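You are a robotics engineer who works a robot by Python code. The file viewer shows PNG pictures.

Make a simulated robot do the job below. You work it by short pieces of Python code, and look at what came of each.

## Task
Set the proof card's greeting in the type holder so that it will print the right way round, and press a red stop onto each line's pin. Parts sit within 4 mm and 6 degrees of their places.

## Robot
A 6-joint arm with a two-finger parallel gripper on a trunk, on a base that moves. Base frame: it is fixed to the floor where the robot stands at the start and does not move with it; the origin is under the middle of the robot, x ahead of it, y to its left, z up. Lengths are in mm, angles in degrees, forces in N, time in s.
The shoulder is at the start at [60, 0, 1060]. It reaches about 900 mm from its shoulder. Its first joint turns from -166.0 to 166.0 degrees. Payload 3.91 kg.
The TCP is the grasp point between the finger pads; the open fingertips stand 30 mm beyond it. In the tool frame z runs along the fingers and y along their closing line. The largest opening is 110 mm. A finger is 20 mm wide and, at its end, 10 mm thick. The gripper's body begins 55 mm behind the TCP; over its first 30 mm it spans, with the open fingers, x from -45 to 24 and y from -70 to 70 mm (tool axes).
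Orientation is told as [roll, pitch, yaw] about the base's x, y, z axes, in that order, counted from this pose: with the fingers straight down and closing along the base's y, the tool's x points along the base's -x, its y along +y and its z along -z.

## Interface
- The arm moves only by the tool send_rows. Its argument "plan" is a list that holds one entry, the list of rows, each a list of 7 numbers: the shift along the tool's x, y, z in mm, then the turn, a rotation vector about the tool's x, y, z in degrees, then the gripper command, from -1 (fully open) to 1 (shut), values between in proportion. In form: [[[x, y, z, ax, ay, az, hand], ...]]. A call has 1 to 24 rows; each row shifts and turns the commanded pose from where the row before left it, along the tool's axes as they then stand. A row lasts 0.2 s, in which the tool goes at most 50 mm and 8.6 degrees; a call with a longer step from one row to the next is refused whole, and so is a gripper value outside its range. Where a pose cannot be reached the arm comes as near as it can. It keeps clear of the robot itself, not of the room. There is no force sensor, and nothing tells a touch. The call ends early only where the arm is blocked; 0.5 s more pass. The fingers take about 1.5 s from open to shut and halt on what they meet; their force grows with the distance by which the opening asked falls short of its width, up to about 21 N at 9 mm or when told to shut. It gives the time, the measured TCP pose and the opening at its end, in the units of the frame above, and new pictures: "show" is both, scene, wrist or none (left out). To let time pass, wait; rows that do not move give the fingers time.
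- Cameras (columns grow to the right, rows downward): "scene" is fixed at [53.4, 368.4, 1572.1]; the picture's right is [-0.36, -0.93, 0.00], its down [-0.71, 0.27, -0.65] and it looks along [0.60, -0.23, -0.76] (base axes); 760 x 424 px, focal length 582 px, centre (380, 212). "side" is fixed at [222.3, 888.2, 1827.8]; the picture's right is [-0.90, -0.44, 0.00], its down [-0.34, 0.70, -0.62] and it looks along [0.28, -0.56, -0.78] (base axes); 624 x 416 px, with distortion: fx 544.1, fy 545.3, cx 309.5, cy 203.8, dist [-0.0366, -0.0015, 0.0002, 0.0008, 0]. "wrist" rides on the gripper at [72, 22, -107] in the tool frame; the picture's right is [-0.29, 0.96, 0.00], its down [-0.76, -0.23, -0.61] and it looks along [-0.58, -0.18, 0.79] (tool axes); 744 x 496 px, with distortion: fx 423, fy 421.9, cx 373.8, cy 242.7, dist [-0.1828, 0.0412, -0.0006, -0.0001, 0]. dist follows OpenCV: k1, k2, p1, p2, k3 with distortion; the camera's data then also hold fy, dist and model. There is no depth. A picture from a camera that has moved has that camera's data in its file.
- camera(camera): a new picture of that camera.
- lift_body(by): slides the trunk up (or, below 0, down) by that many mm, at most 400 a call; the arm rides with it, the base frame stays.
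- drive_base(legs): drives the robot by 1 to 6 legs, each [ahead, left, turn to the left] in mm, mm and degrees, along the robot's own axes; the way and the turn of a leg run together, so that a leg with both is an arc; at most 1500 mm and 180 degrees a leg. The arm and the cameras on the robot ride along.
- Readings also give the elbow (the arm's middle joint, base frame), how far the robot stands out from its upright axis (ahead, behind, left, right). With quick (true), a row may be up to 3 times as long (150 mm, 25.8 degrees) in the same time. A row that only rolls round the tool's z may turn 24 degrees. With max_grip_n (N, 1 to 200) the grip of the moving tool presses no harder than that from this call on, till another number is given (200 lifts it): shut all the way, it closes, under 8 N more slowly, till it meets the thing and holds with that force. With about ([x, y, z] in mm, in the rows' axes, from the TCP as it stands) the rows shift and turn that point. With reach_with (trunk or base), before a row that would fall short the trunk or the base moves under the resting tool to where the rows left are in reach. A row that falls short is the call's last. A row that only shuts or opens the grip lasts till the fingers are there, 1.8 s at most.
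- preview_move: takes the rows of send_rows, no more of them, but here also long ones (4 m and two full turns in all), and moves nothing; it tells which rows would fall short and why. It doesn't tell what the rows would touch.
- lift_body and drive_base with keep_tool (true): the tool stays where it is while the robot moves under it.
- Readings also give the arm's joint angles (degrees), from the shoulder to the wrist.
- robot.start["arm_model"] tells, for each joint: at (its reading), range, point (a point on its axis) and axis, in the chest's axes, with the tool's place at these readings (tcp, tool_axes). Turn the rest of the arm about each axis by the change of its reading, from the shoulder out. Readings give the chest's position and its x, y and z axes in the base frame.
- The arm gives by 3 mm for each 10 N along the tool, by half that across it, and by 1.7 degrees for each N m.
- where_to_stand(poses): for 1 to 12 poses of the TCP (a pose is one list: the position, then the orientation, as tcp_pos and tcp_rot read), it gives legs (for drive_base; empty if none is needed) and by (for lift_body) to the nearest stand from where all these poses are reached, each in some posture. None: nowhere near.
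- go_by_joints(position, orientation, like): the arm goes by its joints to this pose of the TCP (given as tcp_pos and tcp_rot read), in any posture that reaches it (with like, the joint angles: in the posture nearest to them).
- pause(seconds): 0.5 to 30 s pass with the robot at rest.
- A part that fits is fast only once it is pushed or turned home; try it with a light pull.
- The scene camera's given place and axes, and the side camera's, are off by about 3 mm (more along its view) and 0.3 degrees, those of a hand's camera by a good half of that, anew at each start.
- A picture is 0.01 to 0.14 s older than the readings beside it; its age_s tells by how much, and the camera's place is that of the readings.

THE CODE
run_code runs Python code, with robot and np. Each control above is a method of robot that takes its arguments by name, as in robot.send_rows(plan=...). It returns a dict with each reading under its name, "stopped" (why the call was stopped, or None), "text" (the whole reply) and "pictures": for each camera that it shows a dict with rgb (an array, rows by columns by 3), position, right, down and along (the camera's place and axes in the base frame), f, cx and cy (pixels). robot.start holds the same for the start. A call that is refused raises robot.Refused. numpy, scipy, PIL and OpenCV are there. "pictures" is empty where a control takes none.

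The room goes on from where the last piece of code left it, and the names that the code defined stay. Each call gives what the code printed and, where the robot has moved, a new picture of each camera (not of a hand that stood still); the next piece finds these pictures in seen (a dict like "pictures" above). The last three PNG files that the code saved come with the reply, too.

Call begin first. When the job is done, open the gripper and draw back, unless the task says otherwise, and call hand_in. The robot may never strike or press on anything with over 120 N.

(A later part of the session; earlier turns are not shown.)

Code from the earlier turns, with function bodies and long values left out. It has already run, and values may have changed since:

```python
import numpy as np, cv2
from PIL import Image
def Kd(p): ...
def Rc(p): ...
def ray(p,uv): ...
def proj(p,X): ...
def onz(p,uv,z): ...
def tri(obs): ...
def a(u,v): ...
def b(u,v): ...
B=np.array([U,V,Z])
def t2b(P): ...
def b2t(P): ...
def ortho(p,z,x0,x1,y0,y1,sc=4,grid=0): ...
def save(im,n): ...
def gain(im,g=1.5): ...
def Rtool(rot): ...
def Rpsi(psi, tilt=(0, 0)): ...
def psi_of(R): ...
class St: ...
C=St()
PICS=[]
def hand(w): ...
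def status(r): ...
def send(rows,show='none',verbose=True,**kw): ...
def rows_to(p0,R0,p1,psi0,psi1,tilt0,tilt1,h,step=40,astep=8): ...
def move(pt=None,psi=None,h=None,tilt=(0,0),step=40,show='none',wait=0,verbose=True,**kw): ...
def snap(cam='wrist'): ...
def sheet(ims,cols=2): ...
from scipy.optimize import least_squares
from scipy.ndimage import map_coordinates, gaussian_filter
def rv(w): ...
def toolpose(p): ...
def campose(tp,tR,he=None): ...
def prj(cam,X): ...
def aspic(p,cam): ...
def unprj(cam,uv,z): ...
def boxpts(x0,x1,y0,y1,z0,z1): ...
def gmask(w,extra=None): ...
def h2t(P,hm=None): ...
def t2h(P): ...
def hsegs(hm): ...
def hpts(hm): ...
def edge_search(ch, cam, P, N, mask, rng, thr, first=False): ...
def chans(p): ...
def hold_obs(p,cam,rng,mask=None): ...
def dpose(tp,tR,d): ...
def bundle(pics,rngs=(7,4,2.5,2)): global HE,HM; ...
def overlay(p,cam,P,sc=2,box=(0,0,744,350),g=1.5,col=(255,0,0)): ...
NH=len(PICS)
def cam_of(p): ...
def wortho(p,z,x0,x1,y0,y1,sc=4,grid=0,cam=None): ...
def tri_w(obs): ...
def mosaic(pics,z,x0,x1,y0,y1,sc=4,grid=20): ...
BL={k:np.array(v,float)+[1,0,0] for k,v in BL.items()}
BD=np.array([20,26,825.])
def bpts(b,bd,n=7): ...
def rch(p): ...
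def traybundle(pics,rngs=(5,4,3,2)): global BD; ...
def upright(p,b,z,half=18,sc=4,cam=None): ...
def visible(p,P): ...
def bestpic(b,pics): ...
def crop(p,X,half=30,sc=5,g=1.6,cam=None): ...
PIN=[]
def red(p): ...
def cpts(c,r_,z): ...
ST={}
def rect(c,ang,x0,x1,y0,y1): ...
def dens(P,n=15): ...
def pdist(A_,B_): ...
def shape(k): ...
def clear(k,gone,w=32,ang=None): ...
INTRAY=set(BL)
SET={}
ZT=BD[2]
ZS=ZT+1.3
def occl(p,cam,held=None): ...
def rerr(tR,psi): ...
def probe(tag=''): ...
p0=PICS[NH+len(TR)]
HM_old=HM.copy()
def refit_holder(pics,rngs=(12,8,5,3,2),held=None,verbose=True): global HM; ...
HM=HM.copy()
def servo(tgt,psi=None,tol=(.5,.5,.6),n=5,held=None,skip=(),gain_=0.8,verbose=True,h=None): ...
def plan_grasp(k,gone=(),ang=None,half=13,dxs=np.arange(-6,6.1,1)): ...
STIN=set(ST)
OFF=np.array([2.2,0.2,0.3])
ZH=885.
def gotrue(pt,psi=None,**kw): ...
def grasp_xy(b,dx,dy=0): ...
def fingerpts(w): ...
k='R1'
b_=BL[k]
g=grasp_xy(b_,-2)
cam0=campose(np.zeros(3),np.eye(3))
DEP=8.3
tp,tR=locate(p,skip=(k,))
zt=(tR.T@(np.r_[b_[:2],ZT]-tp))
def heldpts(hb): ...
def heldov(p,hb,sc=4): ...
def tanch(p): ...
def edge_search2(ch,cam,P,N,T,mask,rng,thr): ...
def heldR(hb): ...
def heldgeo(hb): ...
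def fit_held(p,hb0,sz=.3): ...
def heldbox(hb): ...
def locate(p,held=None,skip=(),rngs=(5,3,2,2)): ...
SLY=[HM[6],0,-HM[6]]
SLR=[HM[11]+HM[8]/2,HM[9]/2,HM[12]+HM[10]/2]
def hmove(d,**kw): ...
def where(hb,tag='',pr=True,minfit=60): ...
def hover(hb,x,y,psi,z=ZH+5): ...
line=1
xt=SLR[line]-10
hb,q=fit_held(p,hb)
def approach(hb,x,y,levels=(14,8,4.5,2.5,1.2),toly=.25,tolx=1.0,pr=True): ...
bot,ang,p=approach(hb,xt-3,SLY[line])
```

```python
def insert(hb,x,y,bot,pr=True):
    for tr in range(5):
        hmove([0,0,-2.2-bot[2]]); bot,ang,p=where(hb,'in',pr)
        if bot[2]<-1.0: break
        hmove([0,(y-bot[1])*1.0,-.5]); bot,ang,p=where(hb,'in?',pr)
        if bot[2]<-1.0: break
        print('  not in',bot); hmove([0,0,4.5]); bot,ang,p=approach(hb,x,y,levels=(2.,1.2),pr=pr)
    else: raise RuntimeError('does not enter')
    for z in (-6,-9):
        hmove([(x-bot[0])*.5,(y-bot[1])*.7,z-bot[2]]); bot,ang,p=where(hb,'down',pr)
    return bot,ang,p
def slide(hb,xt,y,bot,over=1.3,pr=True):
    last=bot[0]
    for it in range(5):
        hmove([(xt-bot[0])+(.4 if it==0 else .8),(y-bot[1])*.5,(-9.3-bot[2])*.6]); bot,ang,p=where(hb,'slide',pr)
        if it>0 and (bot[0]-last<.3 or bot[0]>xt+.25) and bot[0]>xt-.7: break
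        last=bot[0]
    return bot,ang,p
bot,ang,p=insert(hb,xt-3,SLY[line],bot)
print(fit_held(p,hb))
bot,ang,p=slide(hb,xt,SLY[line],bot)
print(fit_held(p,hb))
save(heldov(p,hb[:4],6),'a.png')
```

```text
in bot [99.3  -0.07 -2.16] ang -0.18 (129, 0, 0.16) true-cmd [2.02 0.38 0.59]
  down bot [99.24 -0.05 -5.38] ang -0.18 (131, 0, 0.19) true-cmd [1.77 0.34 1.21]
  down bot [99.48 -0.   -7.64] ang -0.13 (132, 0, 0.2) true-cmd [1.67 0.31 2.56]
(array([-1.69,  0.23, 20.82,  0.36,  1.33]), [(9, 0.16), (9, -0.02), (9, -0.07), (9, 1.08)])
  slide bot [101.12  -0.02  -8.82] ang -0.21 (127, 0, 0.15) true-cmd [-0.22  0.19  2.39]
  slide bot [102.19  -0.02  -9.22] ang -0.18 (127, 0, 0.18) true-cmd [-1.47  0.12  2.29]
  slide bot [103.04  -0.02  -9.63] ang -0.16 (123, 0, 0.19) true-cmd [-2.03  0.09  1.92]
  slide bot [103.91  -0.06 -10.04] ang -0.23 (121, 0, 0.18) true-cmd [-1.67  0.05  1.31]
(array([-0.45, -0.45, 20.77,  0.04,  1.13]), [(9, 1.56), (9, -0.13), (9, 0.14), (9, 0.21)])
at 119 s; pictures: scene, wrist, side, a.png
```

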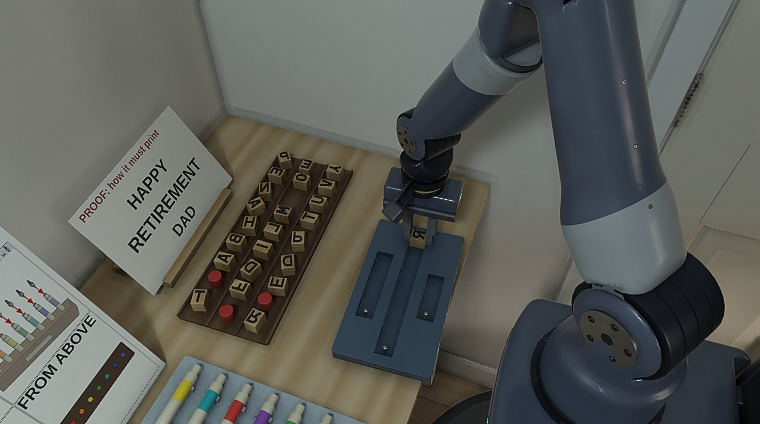

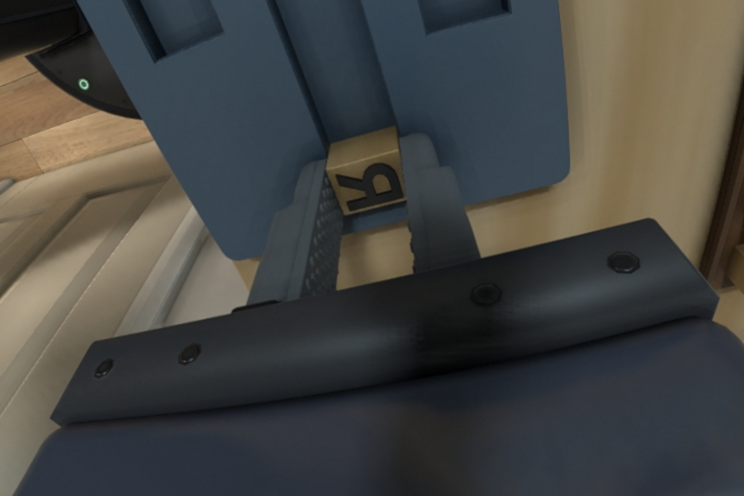

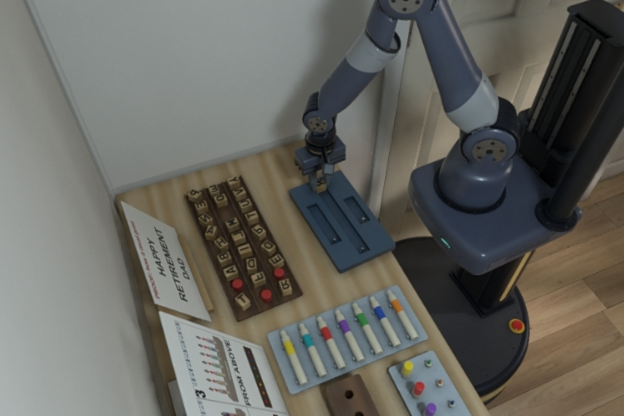

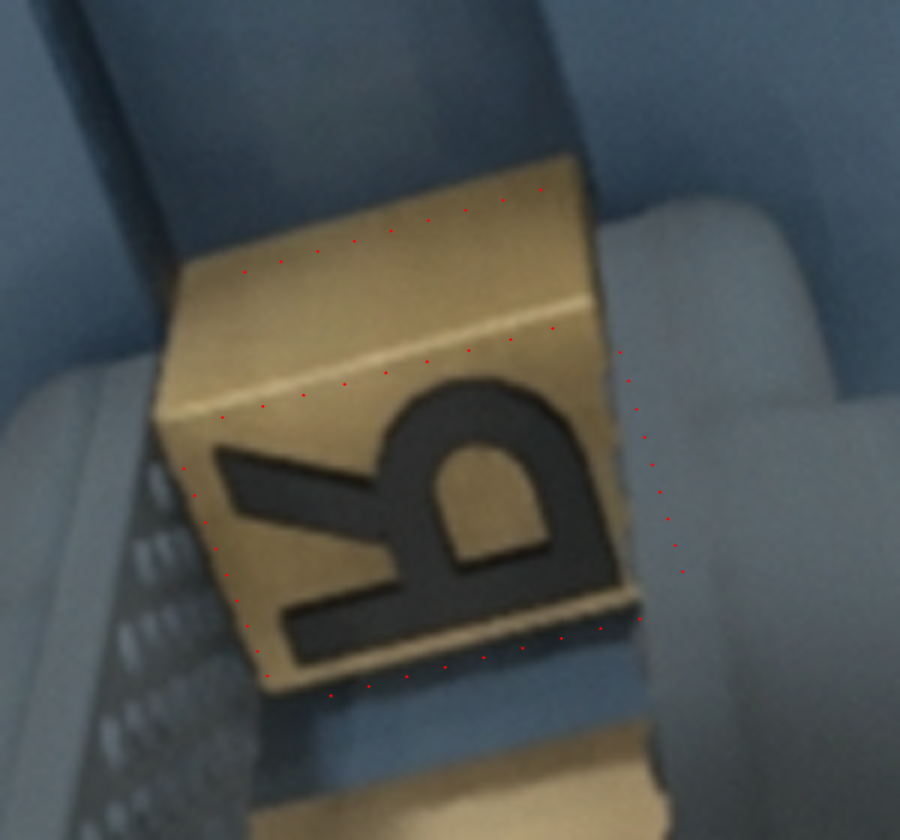

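```python
hmove([-3,0,1]); bot,ang,p=where(hb,'eased')
send([[0]*6+[hand(30.5)]])
hmove([0,0,20],step=10,wait=1)
SET['R1']=np.r_[h2t([xt,0,0])[:2],HM[2]]
def fit_set(names,pics,free_z=True):
    out={}
    for k in names:
        x=np.r_[SET[k],ZS]
        for rng in (6,3,2):
            obs=[]
            for p in pics:
                cam=cam_of(p);P,N=bpts(x[:3],[20,26,x[3]]); i,e,n=edge_search(rch(p),cam,P,N,gmask(p['w']),rng,6); s_=((cam[0]-P[i])*N[i]).sum(1)>0; obs.append((cam,i[s_],e[s_],n[s_]))
            x0=np.r_[SET[k],ZS]
            sol=least_squares(lambda x:np.concatenate([((prj(cam,bpts(x[:3],[20,26,x[3]])[0][i])-e)*n).sum(1) for cam,i,e,n in obs]+[(x-x0)*[.02,.02,.02,.02 if free_z else 30]]),x,loss='soft_l1',f_scale=.3);x=sol.x
        out[k]=x; print(k,t2h([x[0],x[1],x[3]]),'ang %.2f'%(x[2]-HM[2]),len(sol.fun),'%.2f'%np.median(abs(sol.fun)))
    return out
V_=[]
for d,psi in (((xt,0),HM[2]),((xt-20,10),HM[2]+90),((xt-40,0),HM[2]+180)):
    q=h2t([d[0],d[1],0]); gotrue([q[0],q[1],895],psi,h=hand(70),wait=2,verbose=False); p=snap(); locate(p); V_.append(p); print(p['fit'])
o=fit_set(['R1'],V_)
save(sheet([crop(p,np.r_[SET['R1'][:2],ZS-5],50,5,1.4) for p in V_],3),'a.png')
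```

```text
eased bot [104.25  -0.04 -10.07] ang -0.17 (121, 0, 0.18) true-cmd [1.44 0.26 0.28]
tcp [384.4  442.01 849.5 ] psi 2.6 | err [1.32 0.52 0.81] rot [ 0.   -0.1   0.14] | w 30.0 q [35.6, 38.9, 0.0, 111.6, -0.1, 29.4, 53.0] 
(118, 0, 0.11)
(258, 0, 0.25)
(182, 0, 0.49)
R1 [101.73  -0.46  12.13] ang -0.05 46 0.25
at 128 s; pictures: scene, wrist, side, a.png
```

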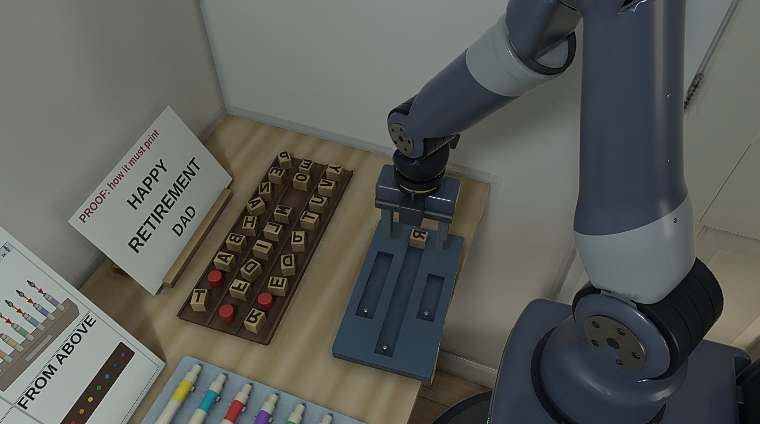

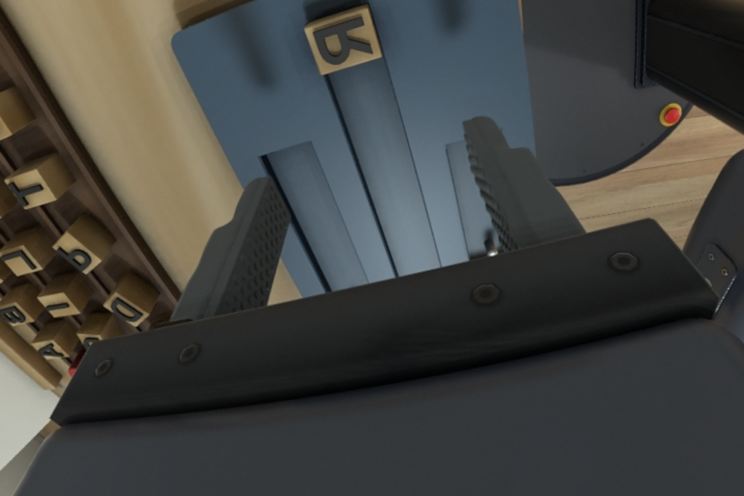

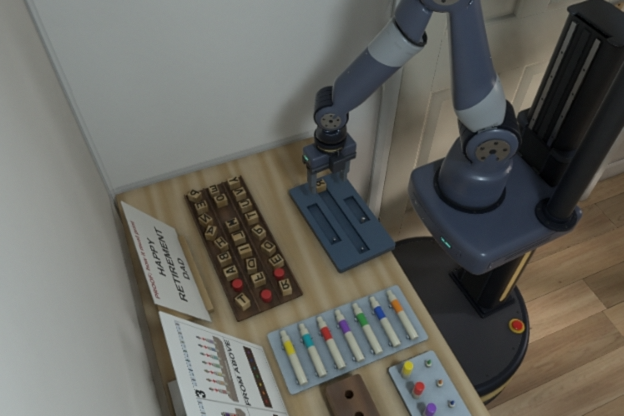

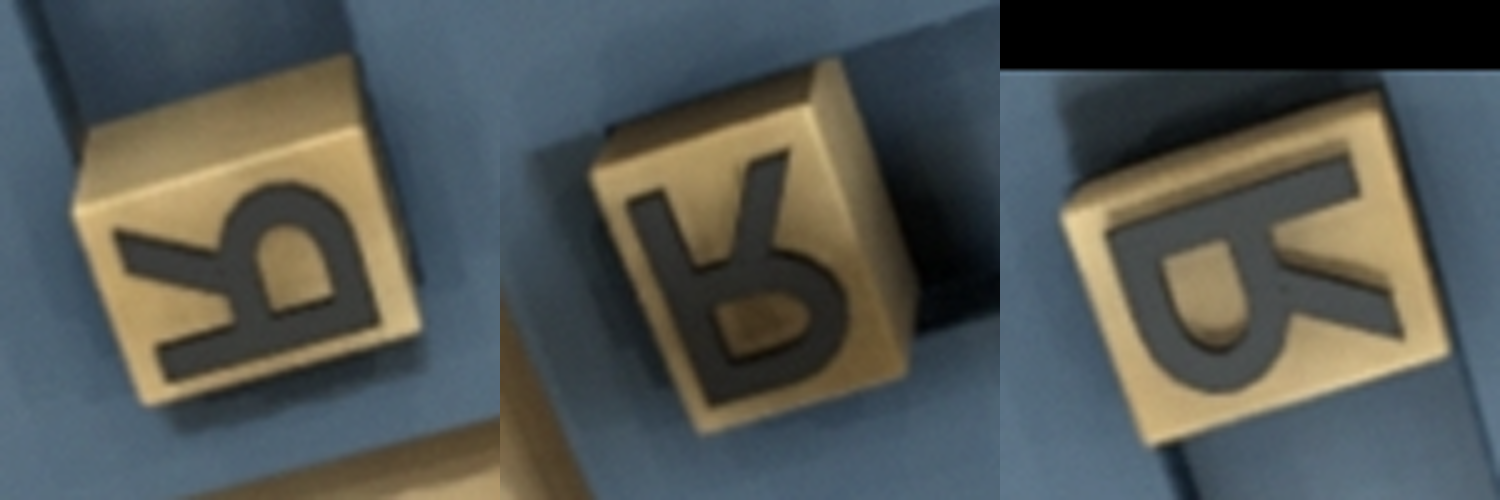

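```python
def boxedges(b,zt,zb,n=9):
    P=bpts(b,[20,26,zt],n)[0]; Q=P.copy();Q[:,2]=zb; return P,Q
ims=[]
for p in V_:
    cam=cam_of(p); u_,v_=np.round(prj(cam,np.r_[SET['R1'][:2],ZS-5])[0]).astype(int); box=(u_-50,max(0,v_-50),u_+50,max(0,v_-50)+100)
    P,Q=boxedges(o['R1'],o['R1'][3],o['R1'][3]-20)
    ims.append(overlay(p,cam,np.vstack([P,Q,hpts(HM)[0]]),sc=5,box=box,g=1.5))
for i in (1,3,6):
    p=PICS[i];cam=cam_of(p); X=h2t([55 if i!=6 else -50,44,-5],HM_old); u_,v_=np.round(prj(cam,X)[0]).astype(int); box=(u_-50,max(0,v_-50),u_+50,max(0,v_-50)+100)
    P=hpts(HM_old)[0]; ims.append(overlay(p,cam,np.vstack([P,P-[0,0,10]]),sc=5,box=box,g=2.2))
save(sheet(ims,3),'a.png')
```

```text
at 128 s; pictures: a.png
```

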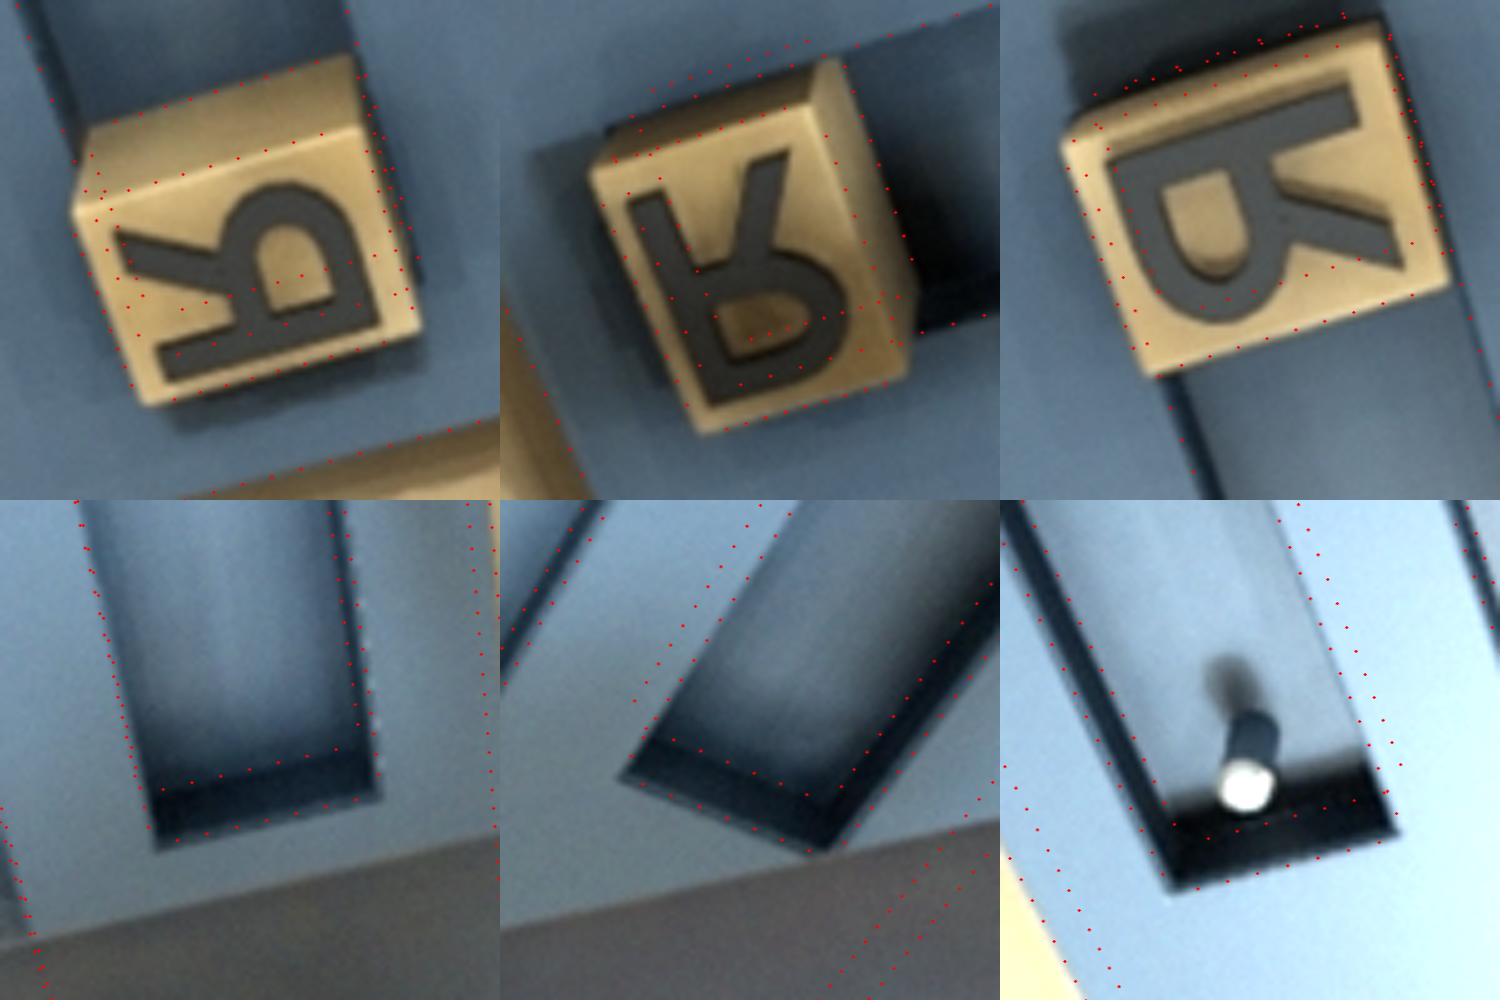

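```python
P0,N0,Kk=hpts(HM_old); isend=np.abs(N0[:,0])>.5
rowsA=[]
for p in PICS[:NH]:
    cam=cam_of(p); dd=-((cam[0]-P0)*N0).sum(1); tn=dd/(cam[0][2]-808); sel=np.where((Kk==0)&(tn>.22))[0]
    if not len(sel): continue
    P=P0[sel]-[0,0,10]; i,e,n=edge_search(chans(p)[0],cam,P,-N0[sel],gmask(p['w']),2.5,1.5)
    if not len(i): continue
    X=unprj(cam,e,808.03); off=-((X-P[i])*N0[sel[i]]).sum(1)
    rowsA+=list(np.c_[tn[sel[i]],off,isend[sel[i]]])
A_=np.array(rowsA)
for en in(0,1):
    a_=A_[A_[:,2]==en]
    for lo in np.arange(.2,.9,.1):
        s_=(a_[:,0]>=lo)&(a_[:,0]<lo+.1)
        if s_.sum()>3: print('end' if en else 'side','tan %.2f'%a_[s_,0].mean(),s_.sum(),'inward offset %.2f'%np.median(a_[s_,1]))
# pin base
ims=[]
for i,j in ((6,0),(6,2),(5,0),(3,2)):
    p=PICS[i];cam=cam_of(p); c=h2t(PIN[j]*[1,1,0],HM_old); u_,v_=np.round(prj(cam,c-[0,0,4])[0]).astype(int)
    ims.append(overlay(p,cam,np.vstack([cpts(c,3,818-10)[0][::2],cpts(c,3,818.5)[0][::3]]),sc=9,box=(u_-20,v_-20,u_+20,v_+20),g=1.8))
p=p0; save(sheet(ims,4),'a.png')
save(np.array(Image.fromarray(gain(p0['rgb'][70:270,0:200],2.2)).resize((1000,1000),Image.BICUBIC)),'b.png')
```

```text
side tan 0.24 154 inward offset 0.18
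side tan 0.35 328 inward offset -0.00
side tan 0.44 150 inward offset 0.01
side tan 0.56 96 inward offset -0.10
end tan 0.25 12 inward offset 0.06
end tan 0.34 27 inward offset -0.27
end tan 0.46 19 inward offset -0.40
end tan 0.58 31 inward offset 0.51
end tan 0.66 21 inward offset 0.10
end tan 0.72 17 inward offset -0.02
end tan 0.81 7 inward offset -0.36
at 128 s; pictures: a.png, b.png
```

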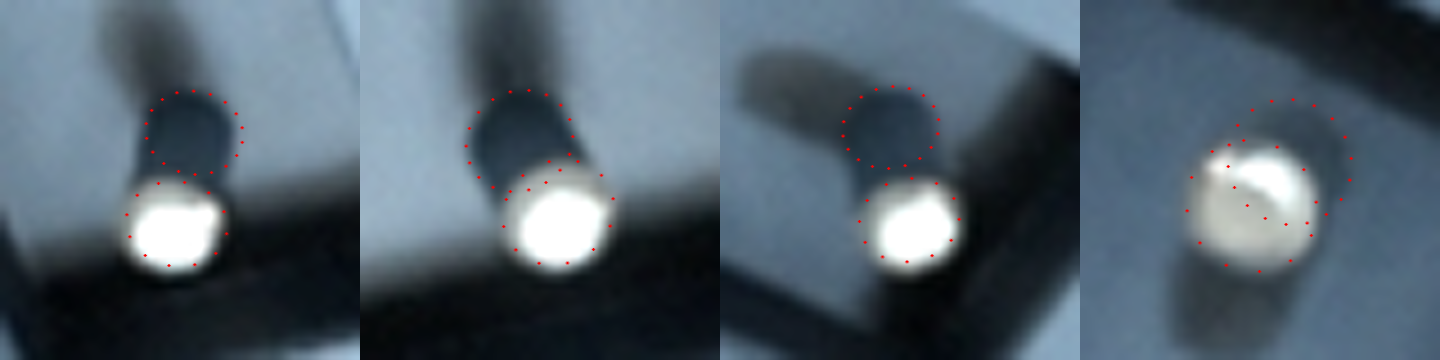

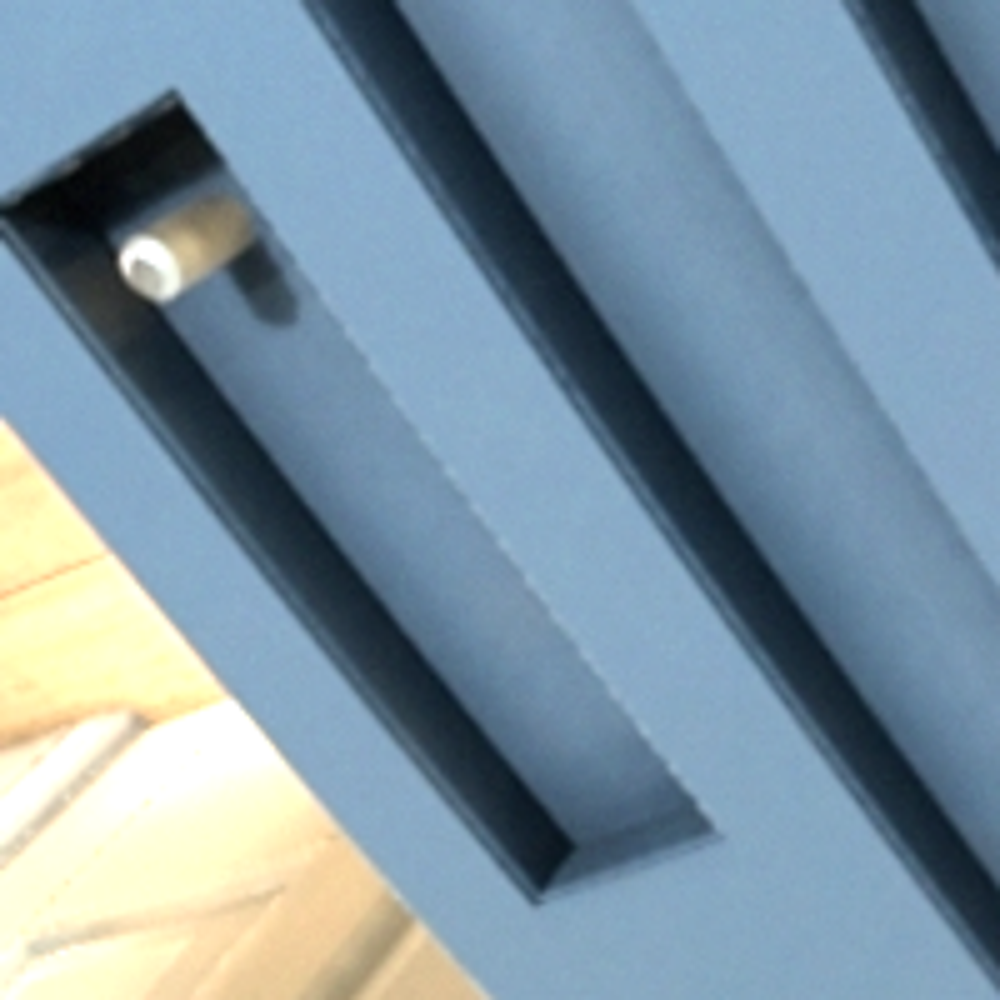

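```python
ZS=HM[3]+12
def tipwhere(tag='',pr=True):
    p=snap(); tp,tR=locate(p); t=t2h(tp+tR@[0,0,30])
    if p['fit'][0]<60 or p['fit'][2]>.45: print(p['fit']); raise RuntimeError('holder not where expected')
    if pr: print('  %s tip %s'%(tag,t),p['fit'],'true-cmd',tp-b2t(C.p))
    return t
q=h2t([77,0,0]); gotrue([q[0],q[1],880],HM[2],h=hand(2),wait=2,verbose=False)
t=tipwhere()
for z in (8,2,-3):
    hmove(np.array([77,0,z])-t,step=12); t=tipwhere()
for i in range(6):
    hmove([1.3,0,0]); t=tipwhere('push')
hmove([-5,0,0]); hmove([0,0,22],step=12); t=tipwhere()
hmove(np.array([102,0,17])-t); t=tipwhere()
for i in range(7):
    hmove([0,0,-1.3]); t=tipwhere('press')
hmove([0,0,25],step=12)
V2=[]
for d,psi in (((xt,0),HM[2]),((xt-20,10),HM[2]+90),((xt+10,0),HM[2]+45)):
    q=h2t([d[0],d[1],0]); gotrue([q[0],q[1],885],psi,h=hand(70),wait=4,verbose=False); p=snap(); locate(p); V2.append(p); print(p['fit'])
o2=fit_set(['R1'],V2); o=fit_set(['R1'],V_[:2])
```

```text
tip [75.62 -0.27 31.41] (181, 0, 0.12) true-cmd [ 0.72  0.07 -0.26]
   tip [77.12 -1.39  7.25] (167, 0, 0.21) true-cmd [ 0.91 -1.31 -1.01]
   tip [76.48  1.4   1.15] (164, 0, 0.21) true-cmd [ 0.32  0.06 -1.86]
   tip [78.03  0.97 -2.09] (164, 0, 0.19) true-cmd [ 1.31  1.1  -0.94]
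  push tip [78.09  0.51 -2.68] (163, 0, 0.17) true-cmd [ 0.09  0.58 -1.54]
  push tip [81.57  0.75 -1.92] (139, 0, 0.16) true-cmd [ 2.24  0.89 -0.78]
  push tip [81.57  0.37 -1.84] (152, 0, 0.15) true-cmd [ 0.96  0.46 -0.7 ]
  push tip [82.55 -0.14 -2.54] (153, 0, 0.18) true-cmd [ 0.7  -0.04 -1.4 ]
  push tip [82.52 -0.56 -2.6 ] (153, 0, 0.19) true-cmd [-0.57 -0.51 -1.46]
  push tip [82.66 -0.75 -2.37] (153, 0, 0.21) true-cmd [-1.55 -0.77 -1.23]
   tip [81.34 -1.5  19.73] (166, 0, 0.13) true-cmd [ 1.92 -1.39 -1.13]
   tip [101.82   0.97  17.69] (127, 0, 0.16) true-cmd [ 1.74 -0.39 -0.44]
  press tip [101.46   0.59  16.  ] (127, 0, 0.18) true-cmd [ 1.34 -0.83 -0.82]
  press tip [101.34   1.46  14.93] (128, 0, 0.18) true-cmd [ 1.19  0.06 -0.6 ]
  press tip [100.69   1.42  14.12] (129, 0, 0.17) true-cmd [ 0.53  0.   -0.1 ]
  press tip [100.64   1.51  13.29] (131, 0, 0.15) true-cmd [0.46 0.04 0.37]
  press tip [100.68   1.49  13.24] (131, 0, 0.16) true-cmd [ 0.55 -0.03  1.61]
  press tip [100.68   1.5   13.2 ] (131, 0, 0.17) true-cmd [ 0.53 -0.03  2.87]
  press tip [100.7    1.51  13.14] (131, 0, 0.17) true-cmd [ 0.54 -0.04  4.11]
(120, 0, 0.11)
(239, 0, 0.29)
(133, 0, 0.13)
R1 [102.11  -0.33  11.32] ang -0.11 46 0.07
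R1 [102.11  -0.24  11.45] ang -0.13 32 0.05
at 151 s; pictures: scene, wrist, side
```

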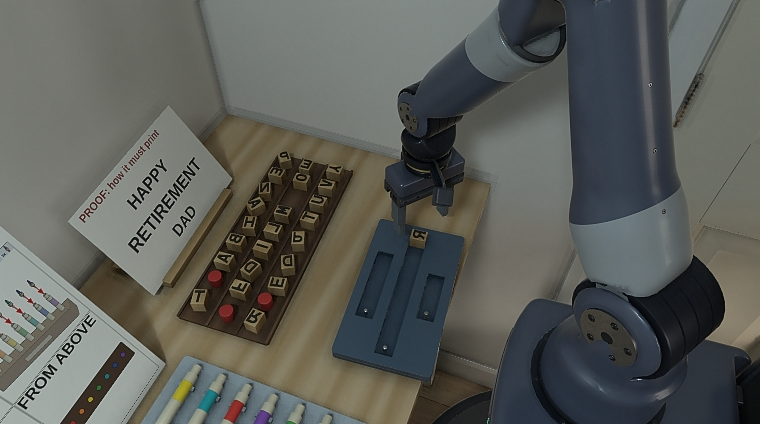

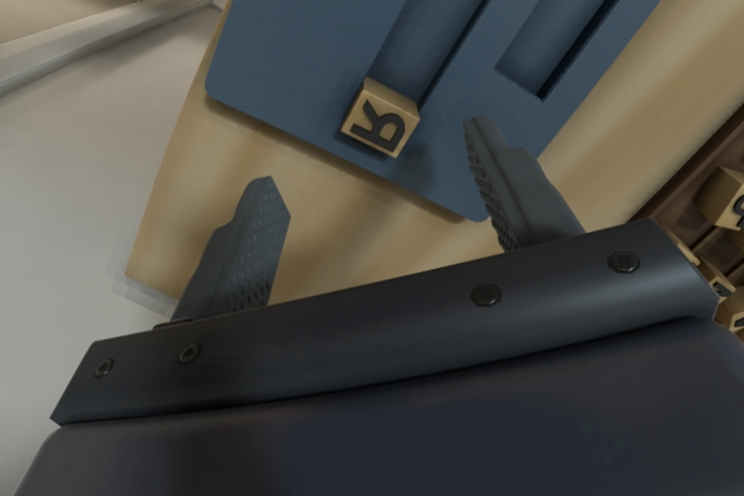

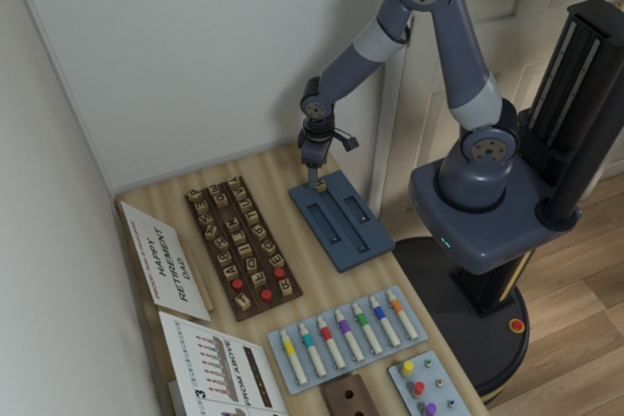

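```python
ZS=HM[3]+11.4; SET['R1']=o2['R1'][:3]; DEP=9.0
ENDX=[SLR[0]-.65,SLR[1]-.65,SLR[2]-.65]; NEXT={0:ENDX[0]-10,1:102.1-20,2:ENDX[2]-10}
def fit_block(p,b0,z,rngs=(6,3,2),mask=None):
    x=np.array(b0,float);cam=cam_of(p);mask=gmask(p['w']) if mask is None else mask
    for rng in rngs:
        P,N=bpts(x,[20,26,z],9); i,e,n=edge_search(rch(p),cam,P,N,mask,rng,6); s_=((cam[0]-P[i])*N[i]).sum(1)>0; i,e,n=i[s_],e[s_],n[s_]
        sol=least_squares(lambda x:np.r_[((prj(cam,bpts(x,[20,26,z],9)[0][i])-e)*n).sum(1),(x-b0)*.1],x,loss='soft_l1',f_scale=.3);x=sol.x
    return x,[int((i//9==j).sum()) for j in range(4)],round(float(np.median(abs(sol.fun[:-3]))),2) if len(i) else -1
def lift(z=ZH+5):
    t=b2t(C.p)
    if t[2]<z-1: move([t[0],t[1],z],step=20,verbose=False)
def pick(k,psi,dx=-2.,dy=0.,w=32.,half=13,pr=False):
    # dx,dy in the frame of the tool's heading (dx>0 = tool -x)
    lift(); isb=k in BL; c=BL[k] if isb else ST[k]; top=ZT if isb else 826.1
    g=c[:2]+(rv([0,0,psi])@[dx,dy,0])[:2]
    gotrue([g[0],g[1],ZH+5],psi,h=hand(w+.5),wait=1,verbose=False)
    p=snap(); tp,tR=locate(p)
    if isb:
        x,ns,med=fit_block(p,c,ZT); 
        if np.hypot(*(x-c)[:2])>.7 or abs(x[2]-c[2])>1.5 or med>.3 or sum(ns)<12: print('block differs',k,x-c,ns,med); raise RuntimeError('block moved')
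    dpsi=rerr(tR,psi)[2]
    for j,zz in enumerate((top+30+9,top+30+3.5)):
        e=np.r_[g,zz]-tp; move(b2t(C.p)+e*[1 if j==0 else .8,1 if j==0 else .8,1],psi=C.psi-(dpsi if j==0 and abs(dpsi)>.3 else 0),step=20,verbose=False); p=snap(); tp,tR=locate(p)
    p=servo(np.r_[g,top+30+2.5],tol=(.5,.5,1.2),n=5,gain_=.7,verbose=pr); tp=p['tp']
    for zz in (top+30-3,top+30-DEP):
        e=np.r_[g,zz]-tp; move(b2t(C.p)+e*[.7,.7,1],verbose=False); p=snap(); tp,tR=locate(p)
        if pr: print('  down',np.r_[g,zz]-tp,p['fit'])
        if tp[2]-zz>2.4: print(np.r_[g,zz]-tp); raise RuntimeError('fingers held up')
    if abs(tp[2]-zz)>.8: move(b2t(C.p)+(np.r_[g,zz]-tp)*.7,verbose=False)
    r=send([[0]*6+[1.0]],verbose=False)
    p=snap();tp,tR=locate(p,skip=(k,)); zt=tR.T@(np.r_[c[:2],top]-tp)
    print(k,'gripped: w %.1f'%r['gripper_width'],'top in tool',zt,p['fit'])
    if abs(r['gripper_width']-(2*half-1))>1.6: raise RuntimeError('odd width')
    INTRAY.discard(k);STIN.discard(k); C.zpick=tp[2]
    move(b2t(C.p)+[0,0,12],step=12,verbose=False); lift()
    return np.array([zt[0],.25,zt[2],0,0])
def insert(hb,x,y,bot,pr=True):
    for tr in range(5):
        hmove([0,0,-2.4-bot[2]]); bot,ang,p=where(hb,'in',pr)
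        if bot[2]<-1.1: break
        hmove([0,(y-bot[1])*1.0,-.6]); bot,ang,p=where(hb,'in?',pr)
        if bot[2]<-1.1: break
        print('  not in',bot); hmove([0,0,4.5]); bot,ang,p=approach(hb,x,y,levels=(2.,1.2),pr=pr)
    else: raise RuntimeError('does not enter')
    hmove([0,(y-bot[1])*.7,-6.3-bot[2]]); bot,ang,p=where(hb,'down',pr)
    return bot,ang,p
def slide(hb,xt,y,bot,pr=True):
    for it in range(5):
        last=bot[0]
        hmove([min(max(xt-bot[0],0)+(.3 if it==0 else .6),4),(y-bot[1])*.5,(-7.0-bot[2])*.6]); bot,ang,p=where(hb,'slide',pr)
        if bot[0]>xt+.1 or (it>0 and bot[0]-last<.25 and bot[0]>xt-.6): break
    return bot,ang,p
def place(k,hb,line,pr=False):
    xt=NEXT[line]; y=SLY[line]
    hover(hb,xt-2.8,y,HM[2])
    bot,ang,p=where(hb,'hover',pr); hb2,q=fit_held(p,hb); print('  held',hb2,q)
    if abs(hb2[0]-hb[0])>1.5 or abs(hb2[4])>2.5: raise RuntimeError('held block odd')
    hb=hb2.copy(); hb[1]=np.clip(hb[1],0,.45); hb[3]=np.clip(hb[3],-.5,.5)*.5; hb[4]*=.5
    bot,ang,p=approach(hb,xt-2.8,y,levels=(15,8,4.5,2.5,1.2),pr=pr); b0=bot
    bot,ang,p=insert(hb,xt-2.8,y,bot,pr)
    bot,ang,p=slide(hb,xt,y,bot,pr); b1=bot
    hmove([-.5,0,min(0,-7.6-bot[2])])
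    send([[0]*6+[hand(30.)]],verbose=False)
    hmove([0,0,15],step=15); hmove([0,0,15],h=hand(50),wait=2)
    SET[k]=np.r_[h2t([xt,y,0])[:2],HM[2]]
    p=snap(); locate(p); x,ns,med=fit_block(p,SET[k],ZS,(4,2,2)); xh=t2h(np.r_[x[:2],ZS])
    print('  entered at',b0[:2]-[xt,y],'slid to',b1-[xt,y,0],'| set:',xh[:2]-[xt,y],'ang %.1f'%(x[2]-HM[2]),ns,med,p['fit'])
    NEXT[line]=xt-20.; C.last=p
    return p
def view(p,k): return crop(p,np.r_[SET[k][:2],ZS-5],80,3,1.4)
ims=[]
for k in ('E1','T2'):
    hb=pick(k,BL[k][2],pr=True); p=place(k,hb,1,pr=True); ims.append(view(p,k))
save(sheet(ims,2),'a.png')
```

```text
servo 0 err [ 1.02  1.21 -1.66] rot [-0.09 -0.16 -0.08] (0, 75, 0.19)
  servo 1 err [ 0.62 -0.48  0.36] rot [-0.05 -0.13 -0.07] (0, 63, 0.14)
  servo 2 err [0.35 0.19 0.87] rot [-0.06 -0.08 -0.09] (0, 68, 0.12)
  down [ 0.46  0.51 -0.57] (0, 60, 0.13)
  down [-0.64  0.6   0.44] (0, 58, 0.1)
E1 gripped: w 25.1 top in tool [-1.53  0.77 19.65] (0, 51, 0.12)
  hover bot [78.06 -0.19 33.32] ang 0.02 (156, 0, 0.13) true-cmd [0.95 0.09 1.3 ]
  held [-1.8  -0.12 19.56  0.01  0.41] [(9, 1.61), (9, 0.13), (9, -0.12), (9, 0.06)]
  z15.0 bot [79.74 -0.41 13.  ] ang -0.02 (163, 0, 0.19) true-cmd [ 1.44 -0.27 -0.71]
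  z8.0 bot [79.03 -0.77  8.93] ang 0.01 (165, 0, 0.16) true-cmd [ 1.07 -0.94  0.23]
  z4.5 bot [79.39  0.42  4.58] ang 0.01 (167, 0, 0.17) true-cmd [ 1.21 -0.28  0.31]
  z2.5 bot [79.44  0.98  3.08] ang 0.00 (166, 0, 0.17) true-cmd [1.28 0.57 0.89]
  z1.2 bot [78.59  0.06  0.75] ang -0.04 (159, 0, 0.19) true-cmd [0.54 0.29 0.45]
  in bot [78.65  0.28 -1.83] ang -0.03 (160, 0, 0.2) true-cmd [0.57 0.53 1.02]
  down bot [79.08 -0.15 -6.59] ang 0.02 (155, 0, 0.18) true-cmd [1.04 0.32 0.73]
  slide bot [83.07 -0.25 -8.24] ang -0.02 (132, 0, 0.16) true-cmd [ 1.7   0.14 -0.67]
  entered at [-3.51  0.06] slid to [ 0.97 -0.25 -8.24] | set: [-0.74  0.01] ang -0.1 [0, 9, 9, 0] 0.03 (155, 0, 0.12)
  servo 0 err [ 0.15 -0.13 -0.97] rot [-0.11 -0.02 -0.09] (0, 88, 0.1)
  down [-0.41 -0.22 -0.81] (0, 83, 0.09)
  down [0.53 0.67 1.32] (0, 76, 0.1)
T2 gripped: w 25.1 top in tool [-2.47  0.37 20.92] (0, 73, 0.08)
  hover bot [55.62  1.54 31.48] ang -0.17 (204, 0, 0.12) true-cmd [-1.79  1.62  0.72]
  held [-2.25  0.17 20.7   0.42  1.02] [(9, 0.5), (9, 0.18), (9, -0.12), (8, 0.41)]
  z15.0 bot [60.88 -1.32 13.68] ang -0.14 (182, 0, 0.15) true-cmd [-0.09  0.36 -0.59]
  z8.0 bot [60.35 -1.05  7.35] ang -0.12 (182, 0, 0.16) true-cmd [ 0.51 -0.22 -1.24]
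  z4.5 bot [60.16 -0.62  5.87] ang -0.13 (181, 0, 0.2) true-cmd [ 1.04 -0.56  0.12]
  z2.5 bot [60.29  0.18  3.34] ang -0.11 (179, 0, 0.16) true-cmd [ 1.74 -0.16  0.96]
  z1.2 bot [60.4   0.63  0.27] ang -0.10 (179, 0, 0.18) true-cmd [2.56 0.48 0.04]
  fine bot [59.32  0.73 -0.1 ] ang -0.10 (179, 0, 0.2) true-cmd [ 2.1   0.97 -0.98]
  fine bot [59.38  0.67  0.55] ang -0.10 (181, 0, 0.21) true-cmd [ 2.16  1.41 -1.24]
  fine bot [59.36 -0.04  1.29] ang -0.12 (182, 0, 0.19) true-cmd [ 2.14  1.19 -0.96]
  in bot [59.05 -0.04 -1.8 ] ang -0.11 (177, 0, 0.17) true-cmd [ 1.86  1.07 -0.36]
  down bot [59.27 -0.07 -5.12] ang -0.17 (181, 0, 0.22) true-cmd [2.09 1.03 0.82]
  slide bot [61.02 -0.09 -7.24] ang -0.14 (177, 0, 0.23) true-cmd [ 0.73  0.94 -0.17]
  slide bot [62.06 -0.07 -7.41] ang -0.13 (173, 0, 0.24) true-cmd [ 0.12  0.82 -0.48]
  slide bot [62.44 -0.08 -7.48] ang -0.09 (172, 0, 0.2) true-cmd [-0.03  0.76 -0.79]
  entered at [-2.74 -0.04] slid to [ 0.34 -0.08 -7.48] | set: [-0.65 -0.22] ang 0.0 [0, 9, 9, 0] 0.07 (185, 0, 0.11)
at 188 s; pictures: scene, wrist, side, a.png
```

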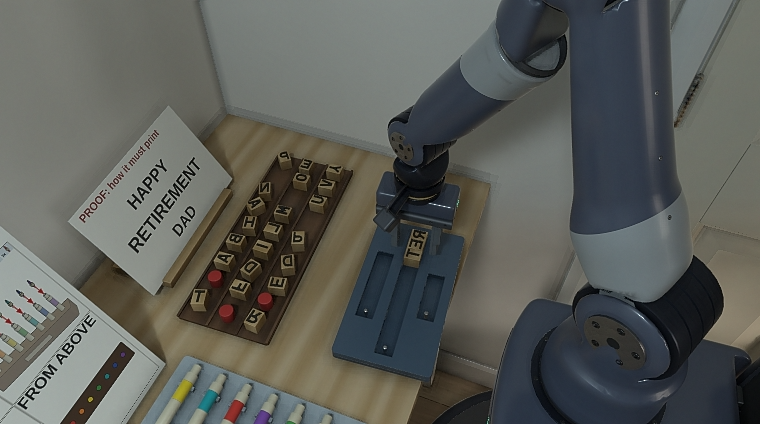

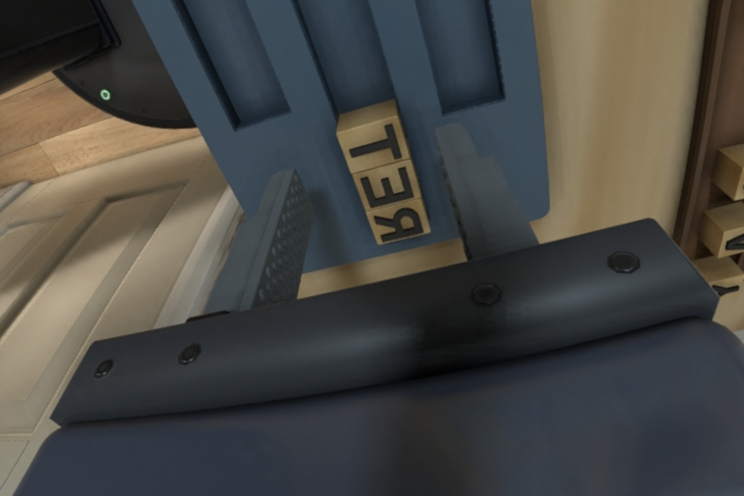

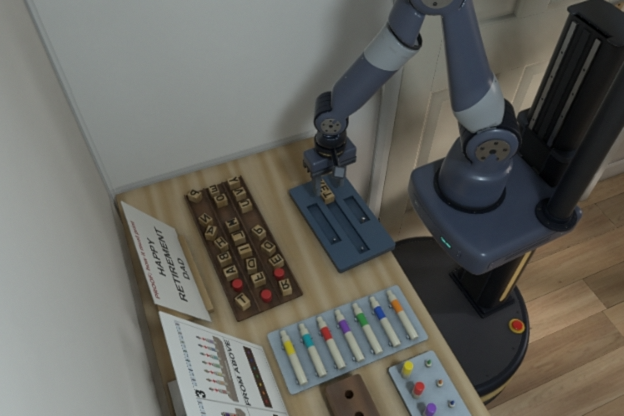

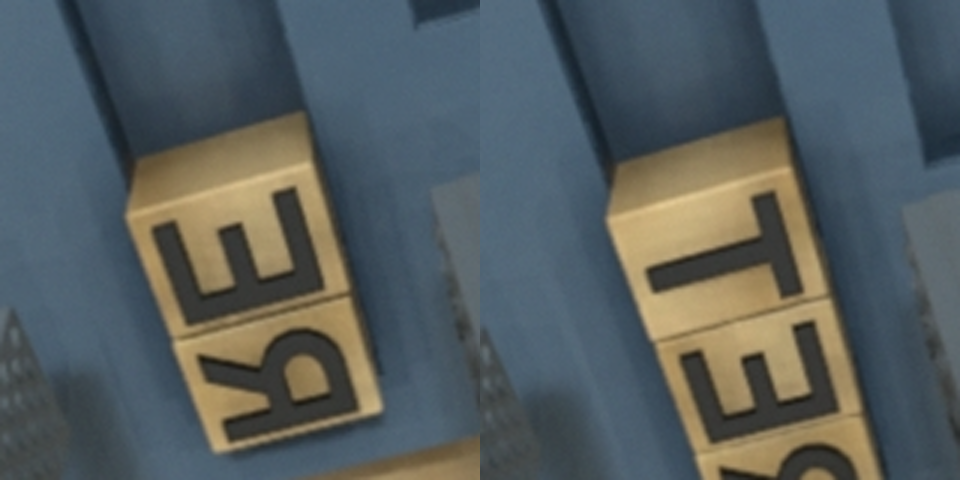

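```python
def setdown(k,hb,uv,psi,phi,w=30):
    lift(); R=B@Rpsi(psi); g=np.array(uv,float)-(R@np.r_[hb[:2],0])[:2]; z0=ZT+hb[2]
    gotrue([g[0],g[1],ZH+5],psi,wait=1,verbose=False)
    held=boxpts(hb[0]-15,hb[0]+15,-15,15,hb[2]-3,hb[2]+22)
    p=snap(); tp,tR=locate(p,held)
    for zz in (z0+26,z0+8,z0+2.5):
        move(b2t(C.p)+(np.r_[g,zz]-tp)*[.8,.8,1],step=20,verbose=False); p=snap(); tp,tR=locate(p,held)
    move(b2t(C.p)+[0,0,z0+.3-tp[2]],verbose=False); p=snap(); tp,tR=locate(p,held)
    if tp[2]>z0+1: move(b2t(C.p)+[0,0,z0+.3-tp[2]],verbose=False); p=snap(); tp,tR=locate(p,held)
    c=tp+tR@hb[:3]
    send([[0]*6+[hand(w)]],verbose=False)
    move(b2t(C.p)+[0,0,14],step=14,verbose=False); move(b2t(C.p)+[0,0,22],h=hand(55),wait=3,verbose=False)
    p=snap(); locate(p); x,ns,med=fit_block(p,np.r_[c[:2],phi],ZT); BL[k]=x; INTRAY.add(k)
    print(k,'put down at',c,'seen',x,ns,med,p['fit']); return p
ims=[]
hb=pick('I',BL['I'][2]); p=place('I',hb,1); ims.append(view(p,'I'))
hb=pick('R2',BL['R2'][2]-90,dx=0,w=27,half=10)
p=setdown('R2',hb,(403.5,675.3),-90,0,w=25); ims.append(crop(p,np.r_[BL['R2'][:2],ZT],80,3,1.4))
save(sheet(ims,2),'a.png')
```

```text
block differs I [ 0.86 -0.5  -0.25] [0, 9, 9, 0] 0.03
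Traceback (most recent call last):
  File "code29", line 17, in <module>
    hb=pick('I',BL['I'][2]); p=place('I',hb,1); ims.append(view(p,'I'))
  File "code28", line 21, in pick
    if np.hypot(*(x-c)[:2])>.7 or abs(x[2]-c[2])>1.5 or med>.3 or sum(ns)<12: print('block differs',k,x-c,ns,med); raise RuntimeError('block moved')
                                                                                                                   ^^^^^^^^^^^^^^^^^^^^^^^^^^^^^^^^^
RuntimeError: block moved
at 191 s; pictures: scene, wrist, side
```

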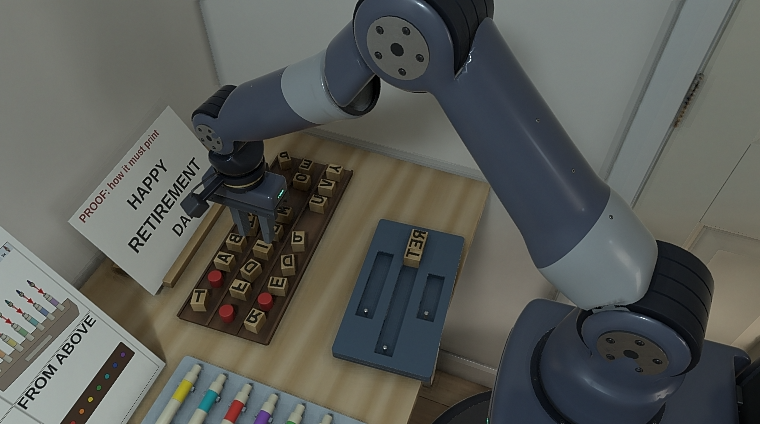

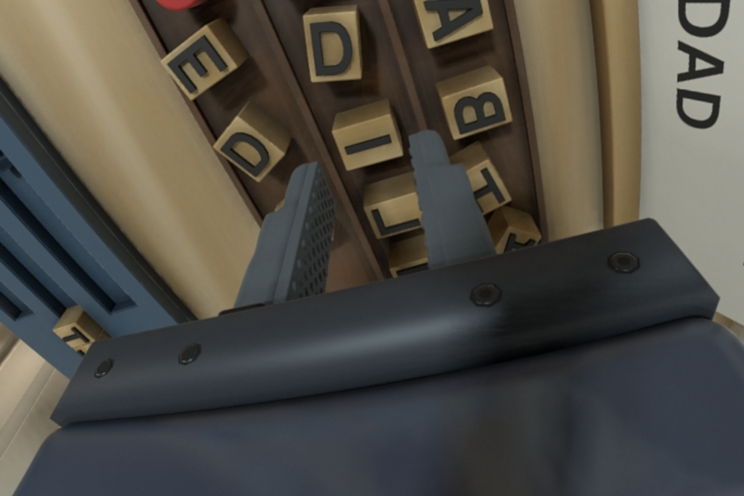

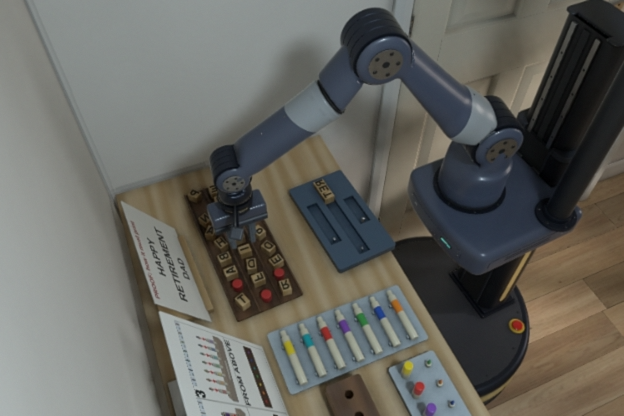

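```python
print(PICS[-1]['fit'])
def locate(p,held=None,skip=(),rngs=(5,3,2,2)):
    b_=toolpose(p); d=np.zeros(6); tray=b_[0][1]>570
    if tray:
        L=[bpts(BL[k],BD) for k in INTRAY if k not in skip]; PB=np.vstack([l[0] for l in L]); NB=np.vstack([l[1] for l in L]); gm=gmask(p['w'],held)
    else: PH=hpts(HM)[0]
    for rng in rngs:
        cam=campose(*dpose(*b_,d))
        if tray:
            i,E,N=edge_search(rch(p),cam,PB,NB,gm,rng,8); k=((cam[0]-PB[i])*NB[i]).sum(1)>0; P,E,N=PB[i[k]],E[k],N[k]
        else:
            i,E,N=hold_obs(p,cam,rng,occl(p,cam,held)); P=PH[i]
        def f(d):
            r_=((prj(campose(*dpose(*b_,d)),P)-E)*N).sum(1)/(.3*rng)
            return np.r_[np.sign(r_)*np.sqrt(np.log1p(r_**2*2)/2),d/np.array([.6,.6,.6,.07,.07,.07])]
        sol=least_squares(f,d); d=sol.x
    p['d']=d; r_=((prj(campose(*dpose(*b_,d)),P)-E)*N).sum(1)
    p['fit']=(0 if tray else len(P),len(P) if tray else 0,round(float(np.median(abs(r_))),2) if len(r_) else -1); p['sd']=np.sqrt(np.diag(np.linalg.inv(sol.jac.T@sol.jac)))[:3]
    p['tp'],p['tR']=dpose(*b_,d); return p['tp'],p['tR']
locate(PICS[-1]);print(PICS[-1]['fit'],fit_block(PICS[-1],BL['I'],ZT)[0]-BL['I'])
ims=[]
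hb=pick('I',BL['I'][2]); p=place('I',hb,1); ims.append(view(p,'I'))
hb=pick('R2',BL['R2'][2]-90,dx=0,w=27,half=10)
p=setdown('R2',hb,(403.5,675.3),-90,0,w=25); ims.append(crop(p,np.r_[BL['R2'][:2],ZT],80,3,1.4))
save(sheet(ims,2),'a.png')
```

```text
(0, 0, -1)
(0, 97, 0.06) [ 0.01 -0.   -0.21]
I gripped: w 25.2 top in tool [-1.14 -0.32 20.78] (0, 65, 0.13)
  held [-1.01  0.23 20.61  0.36  0.76] [(9, 0.18), (9, 0.2), (9, -0.29), (7, 1.04)]
  entered at [-2.25 -0.  ] slid to [ 0.56 -0.19 -7.12] | set: [-0.73 -0.04] ang -0.1 [0, 9, 9, 0] 0.02 (167, 0, 0.14)
R2 gripped: w 18.8 top in tool [ 0.6   0.05 20.72] (0, 19, 0.07)
R2 put down at [403.07 675.79 827.83] seen [403.42 675.68  -0.28] [0, 9, 0, 9] 0.04 (0, 153, 0.14)
at 225 s; pictures: scene, wrist, side, a.png
```

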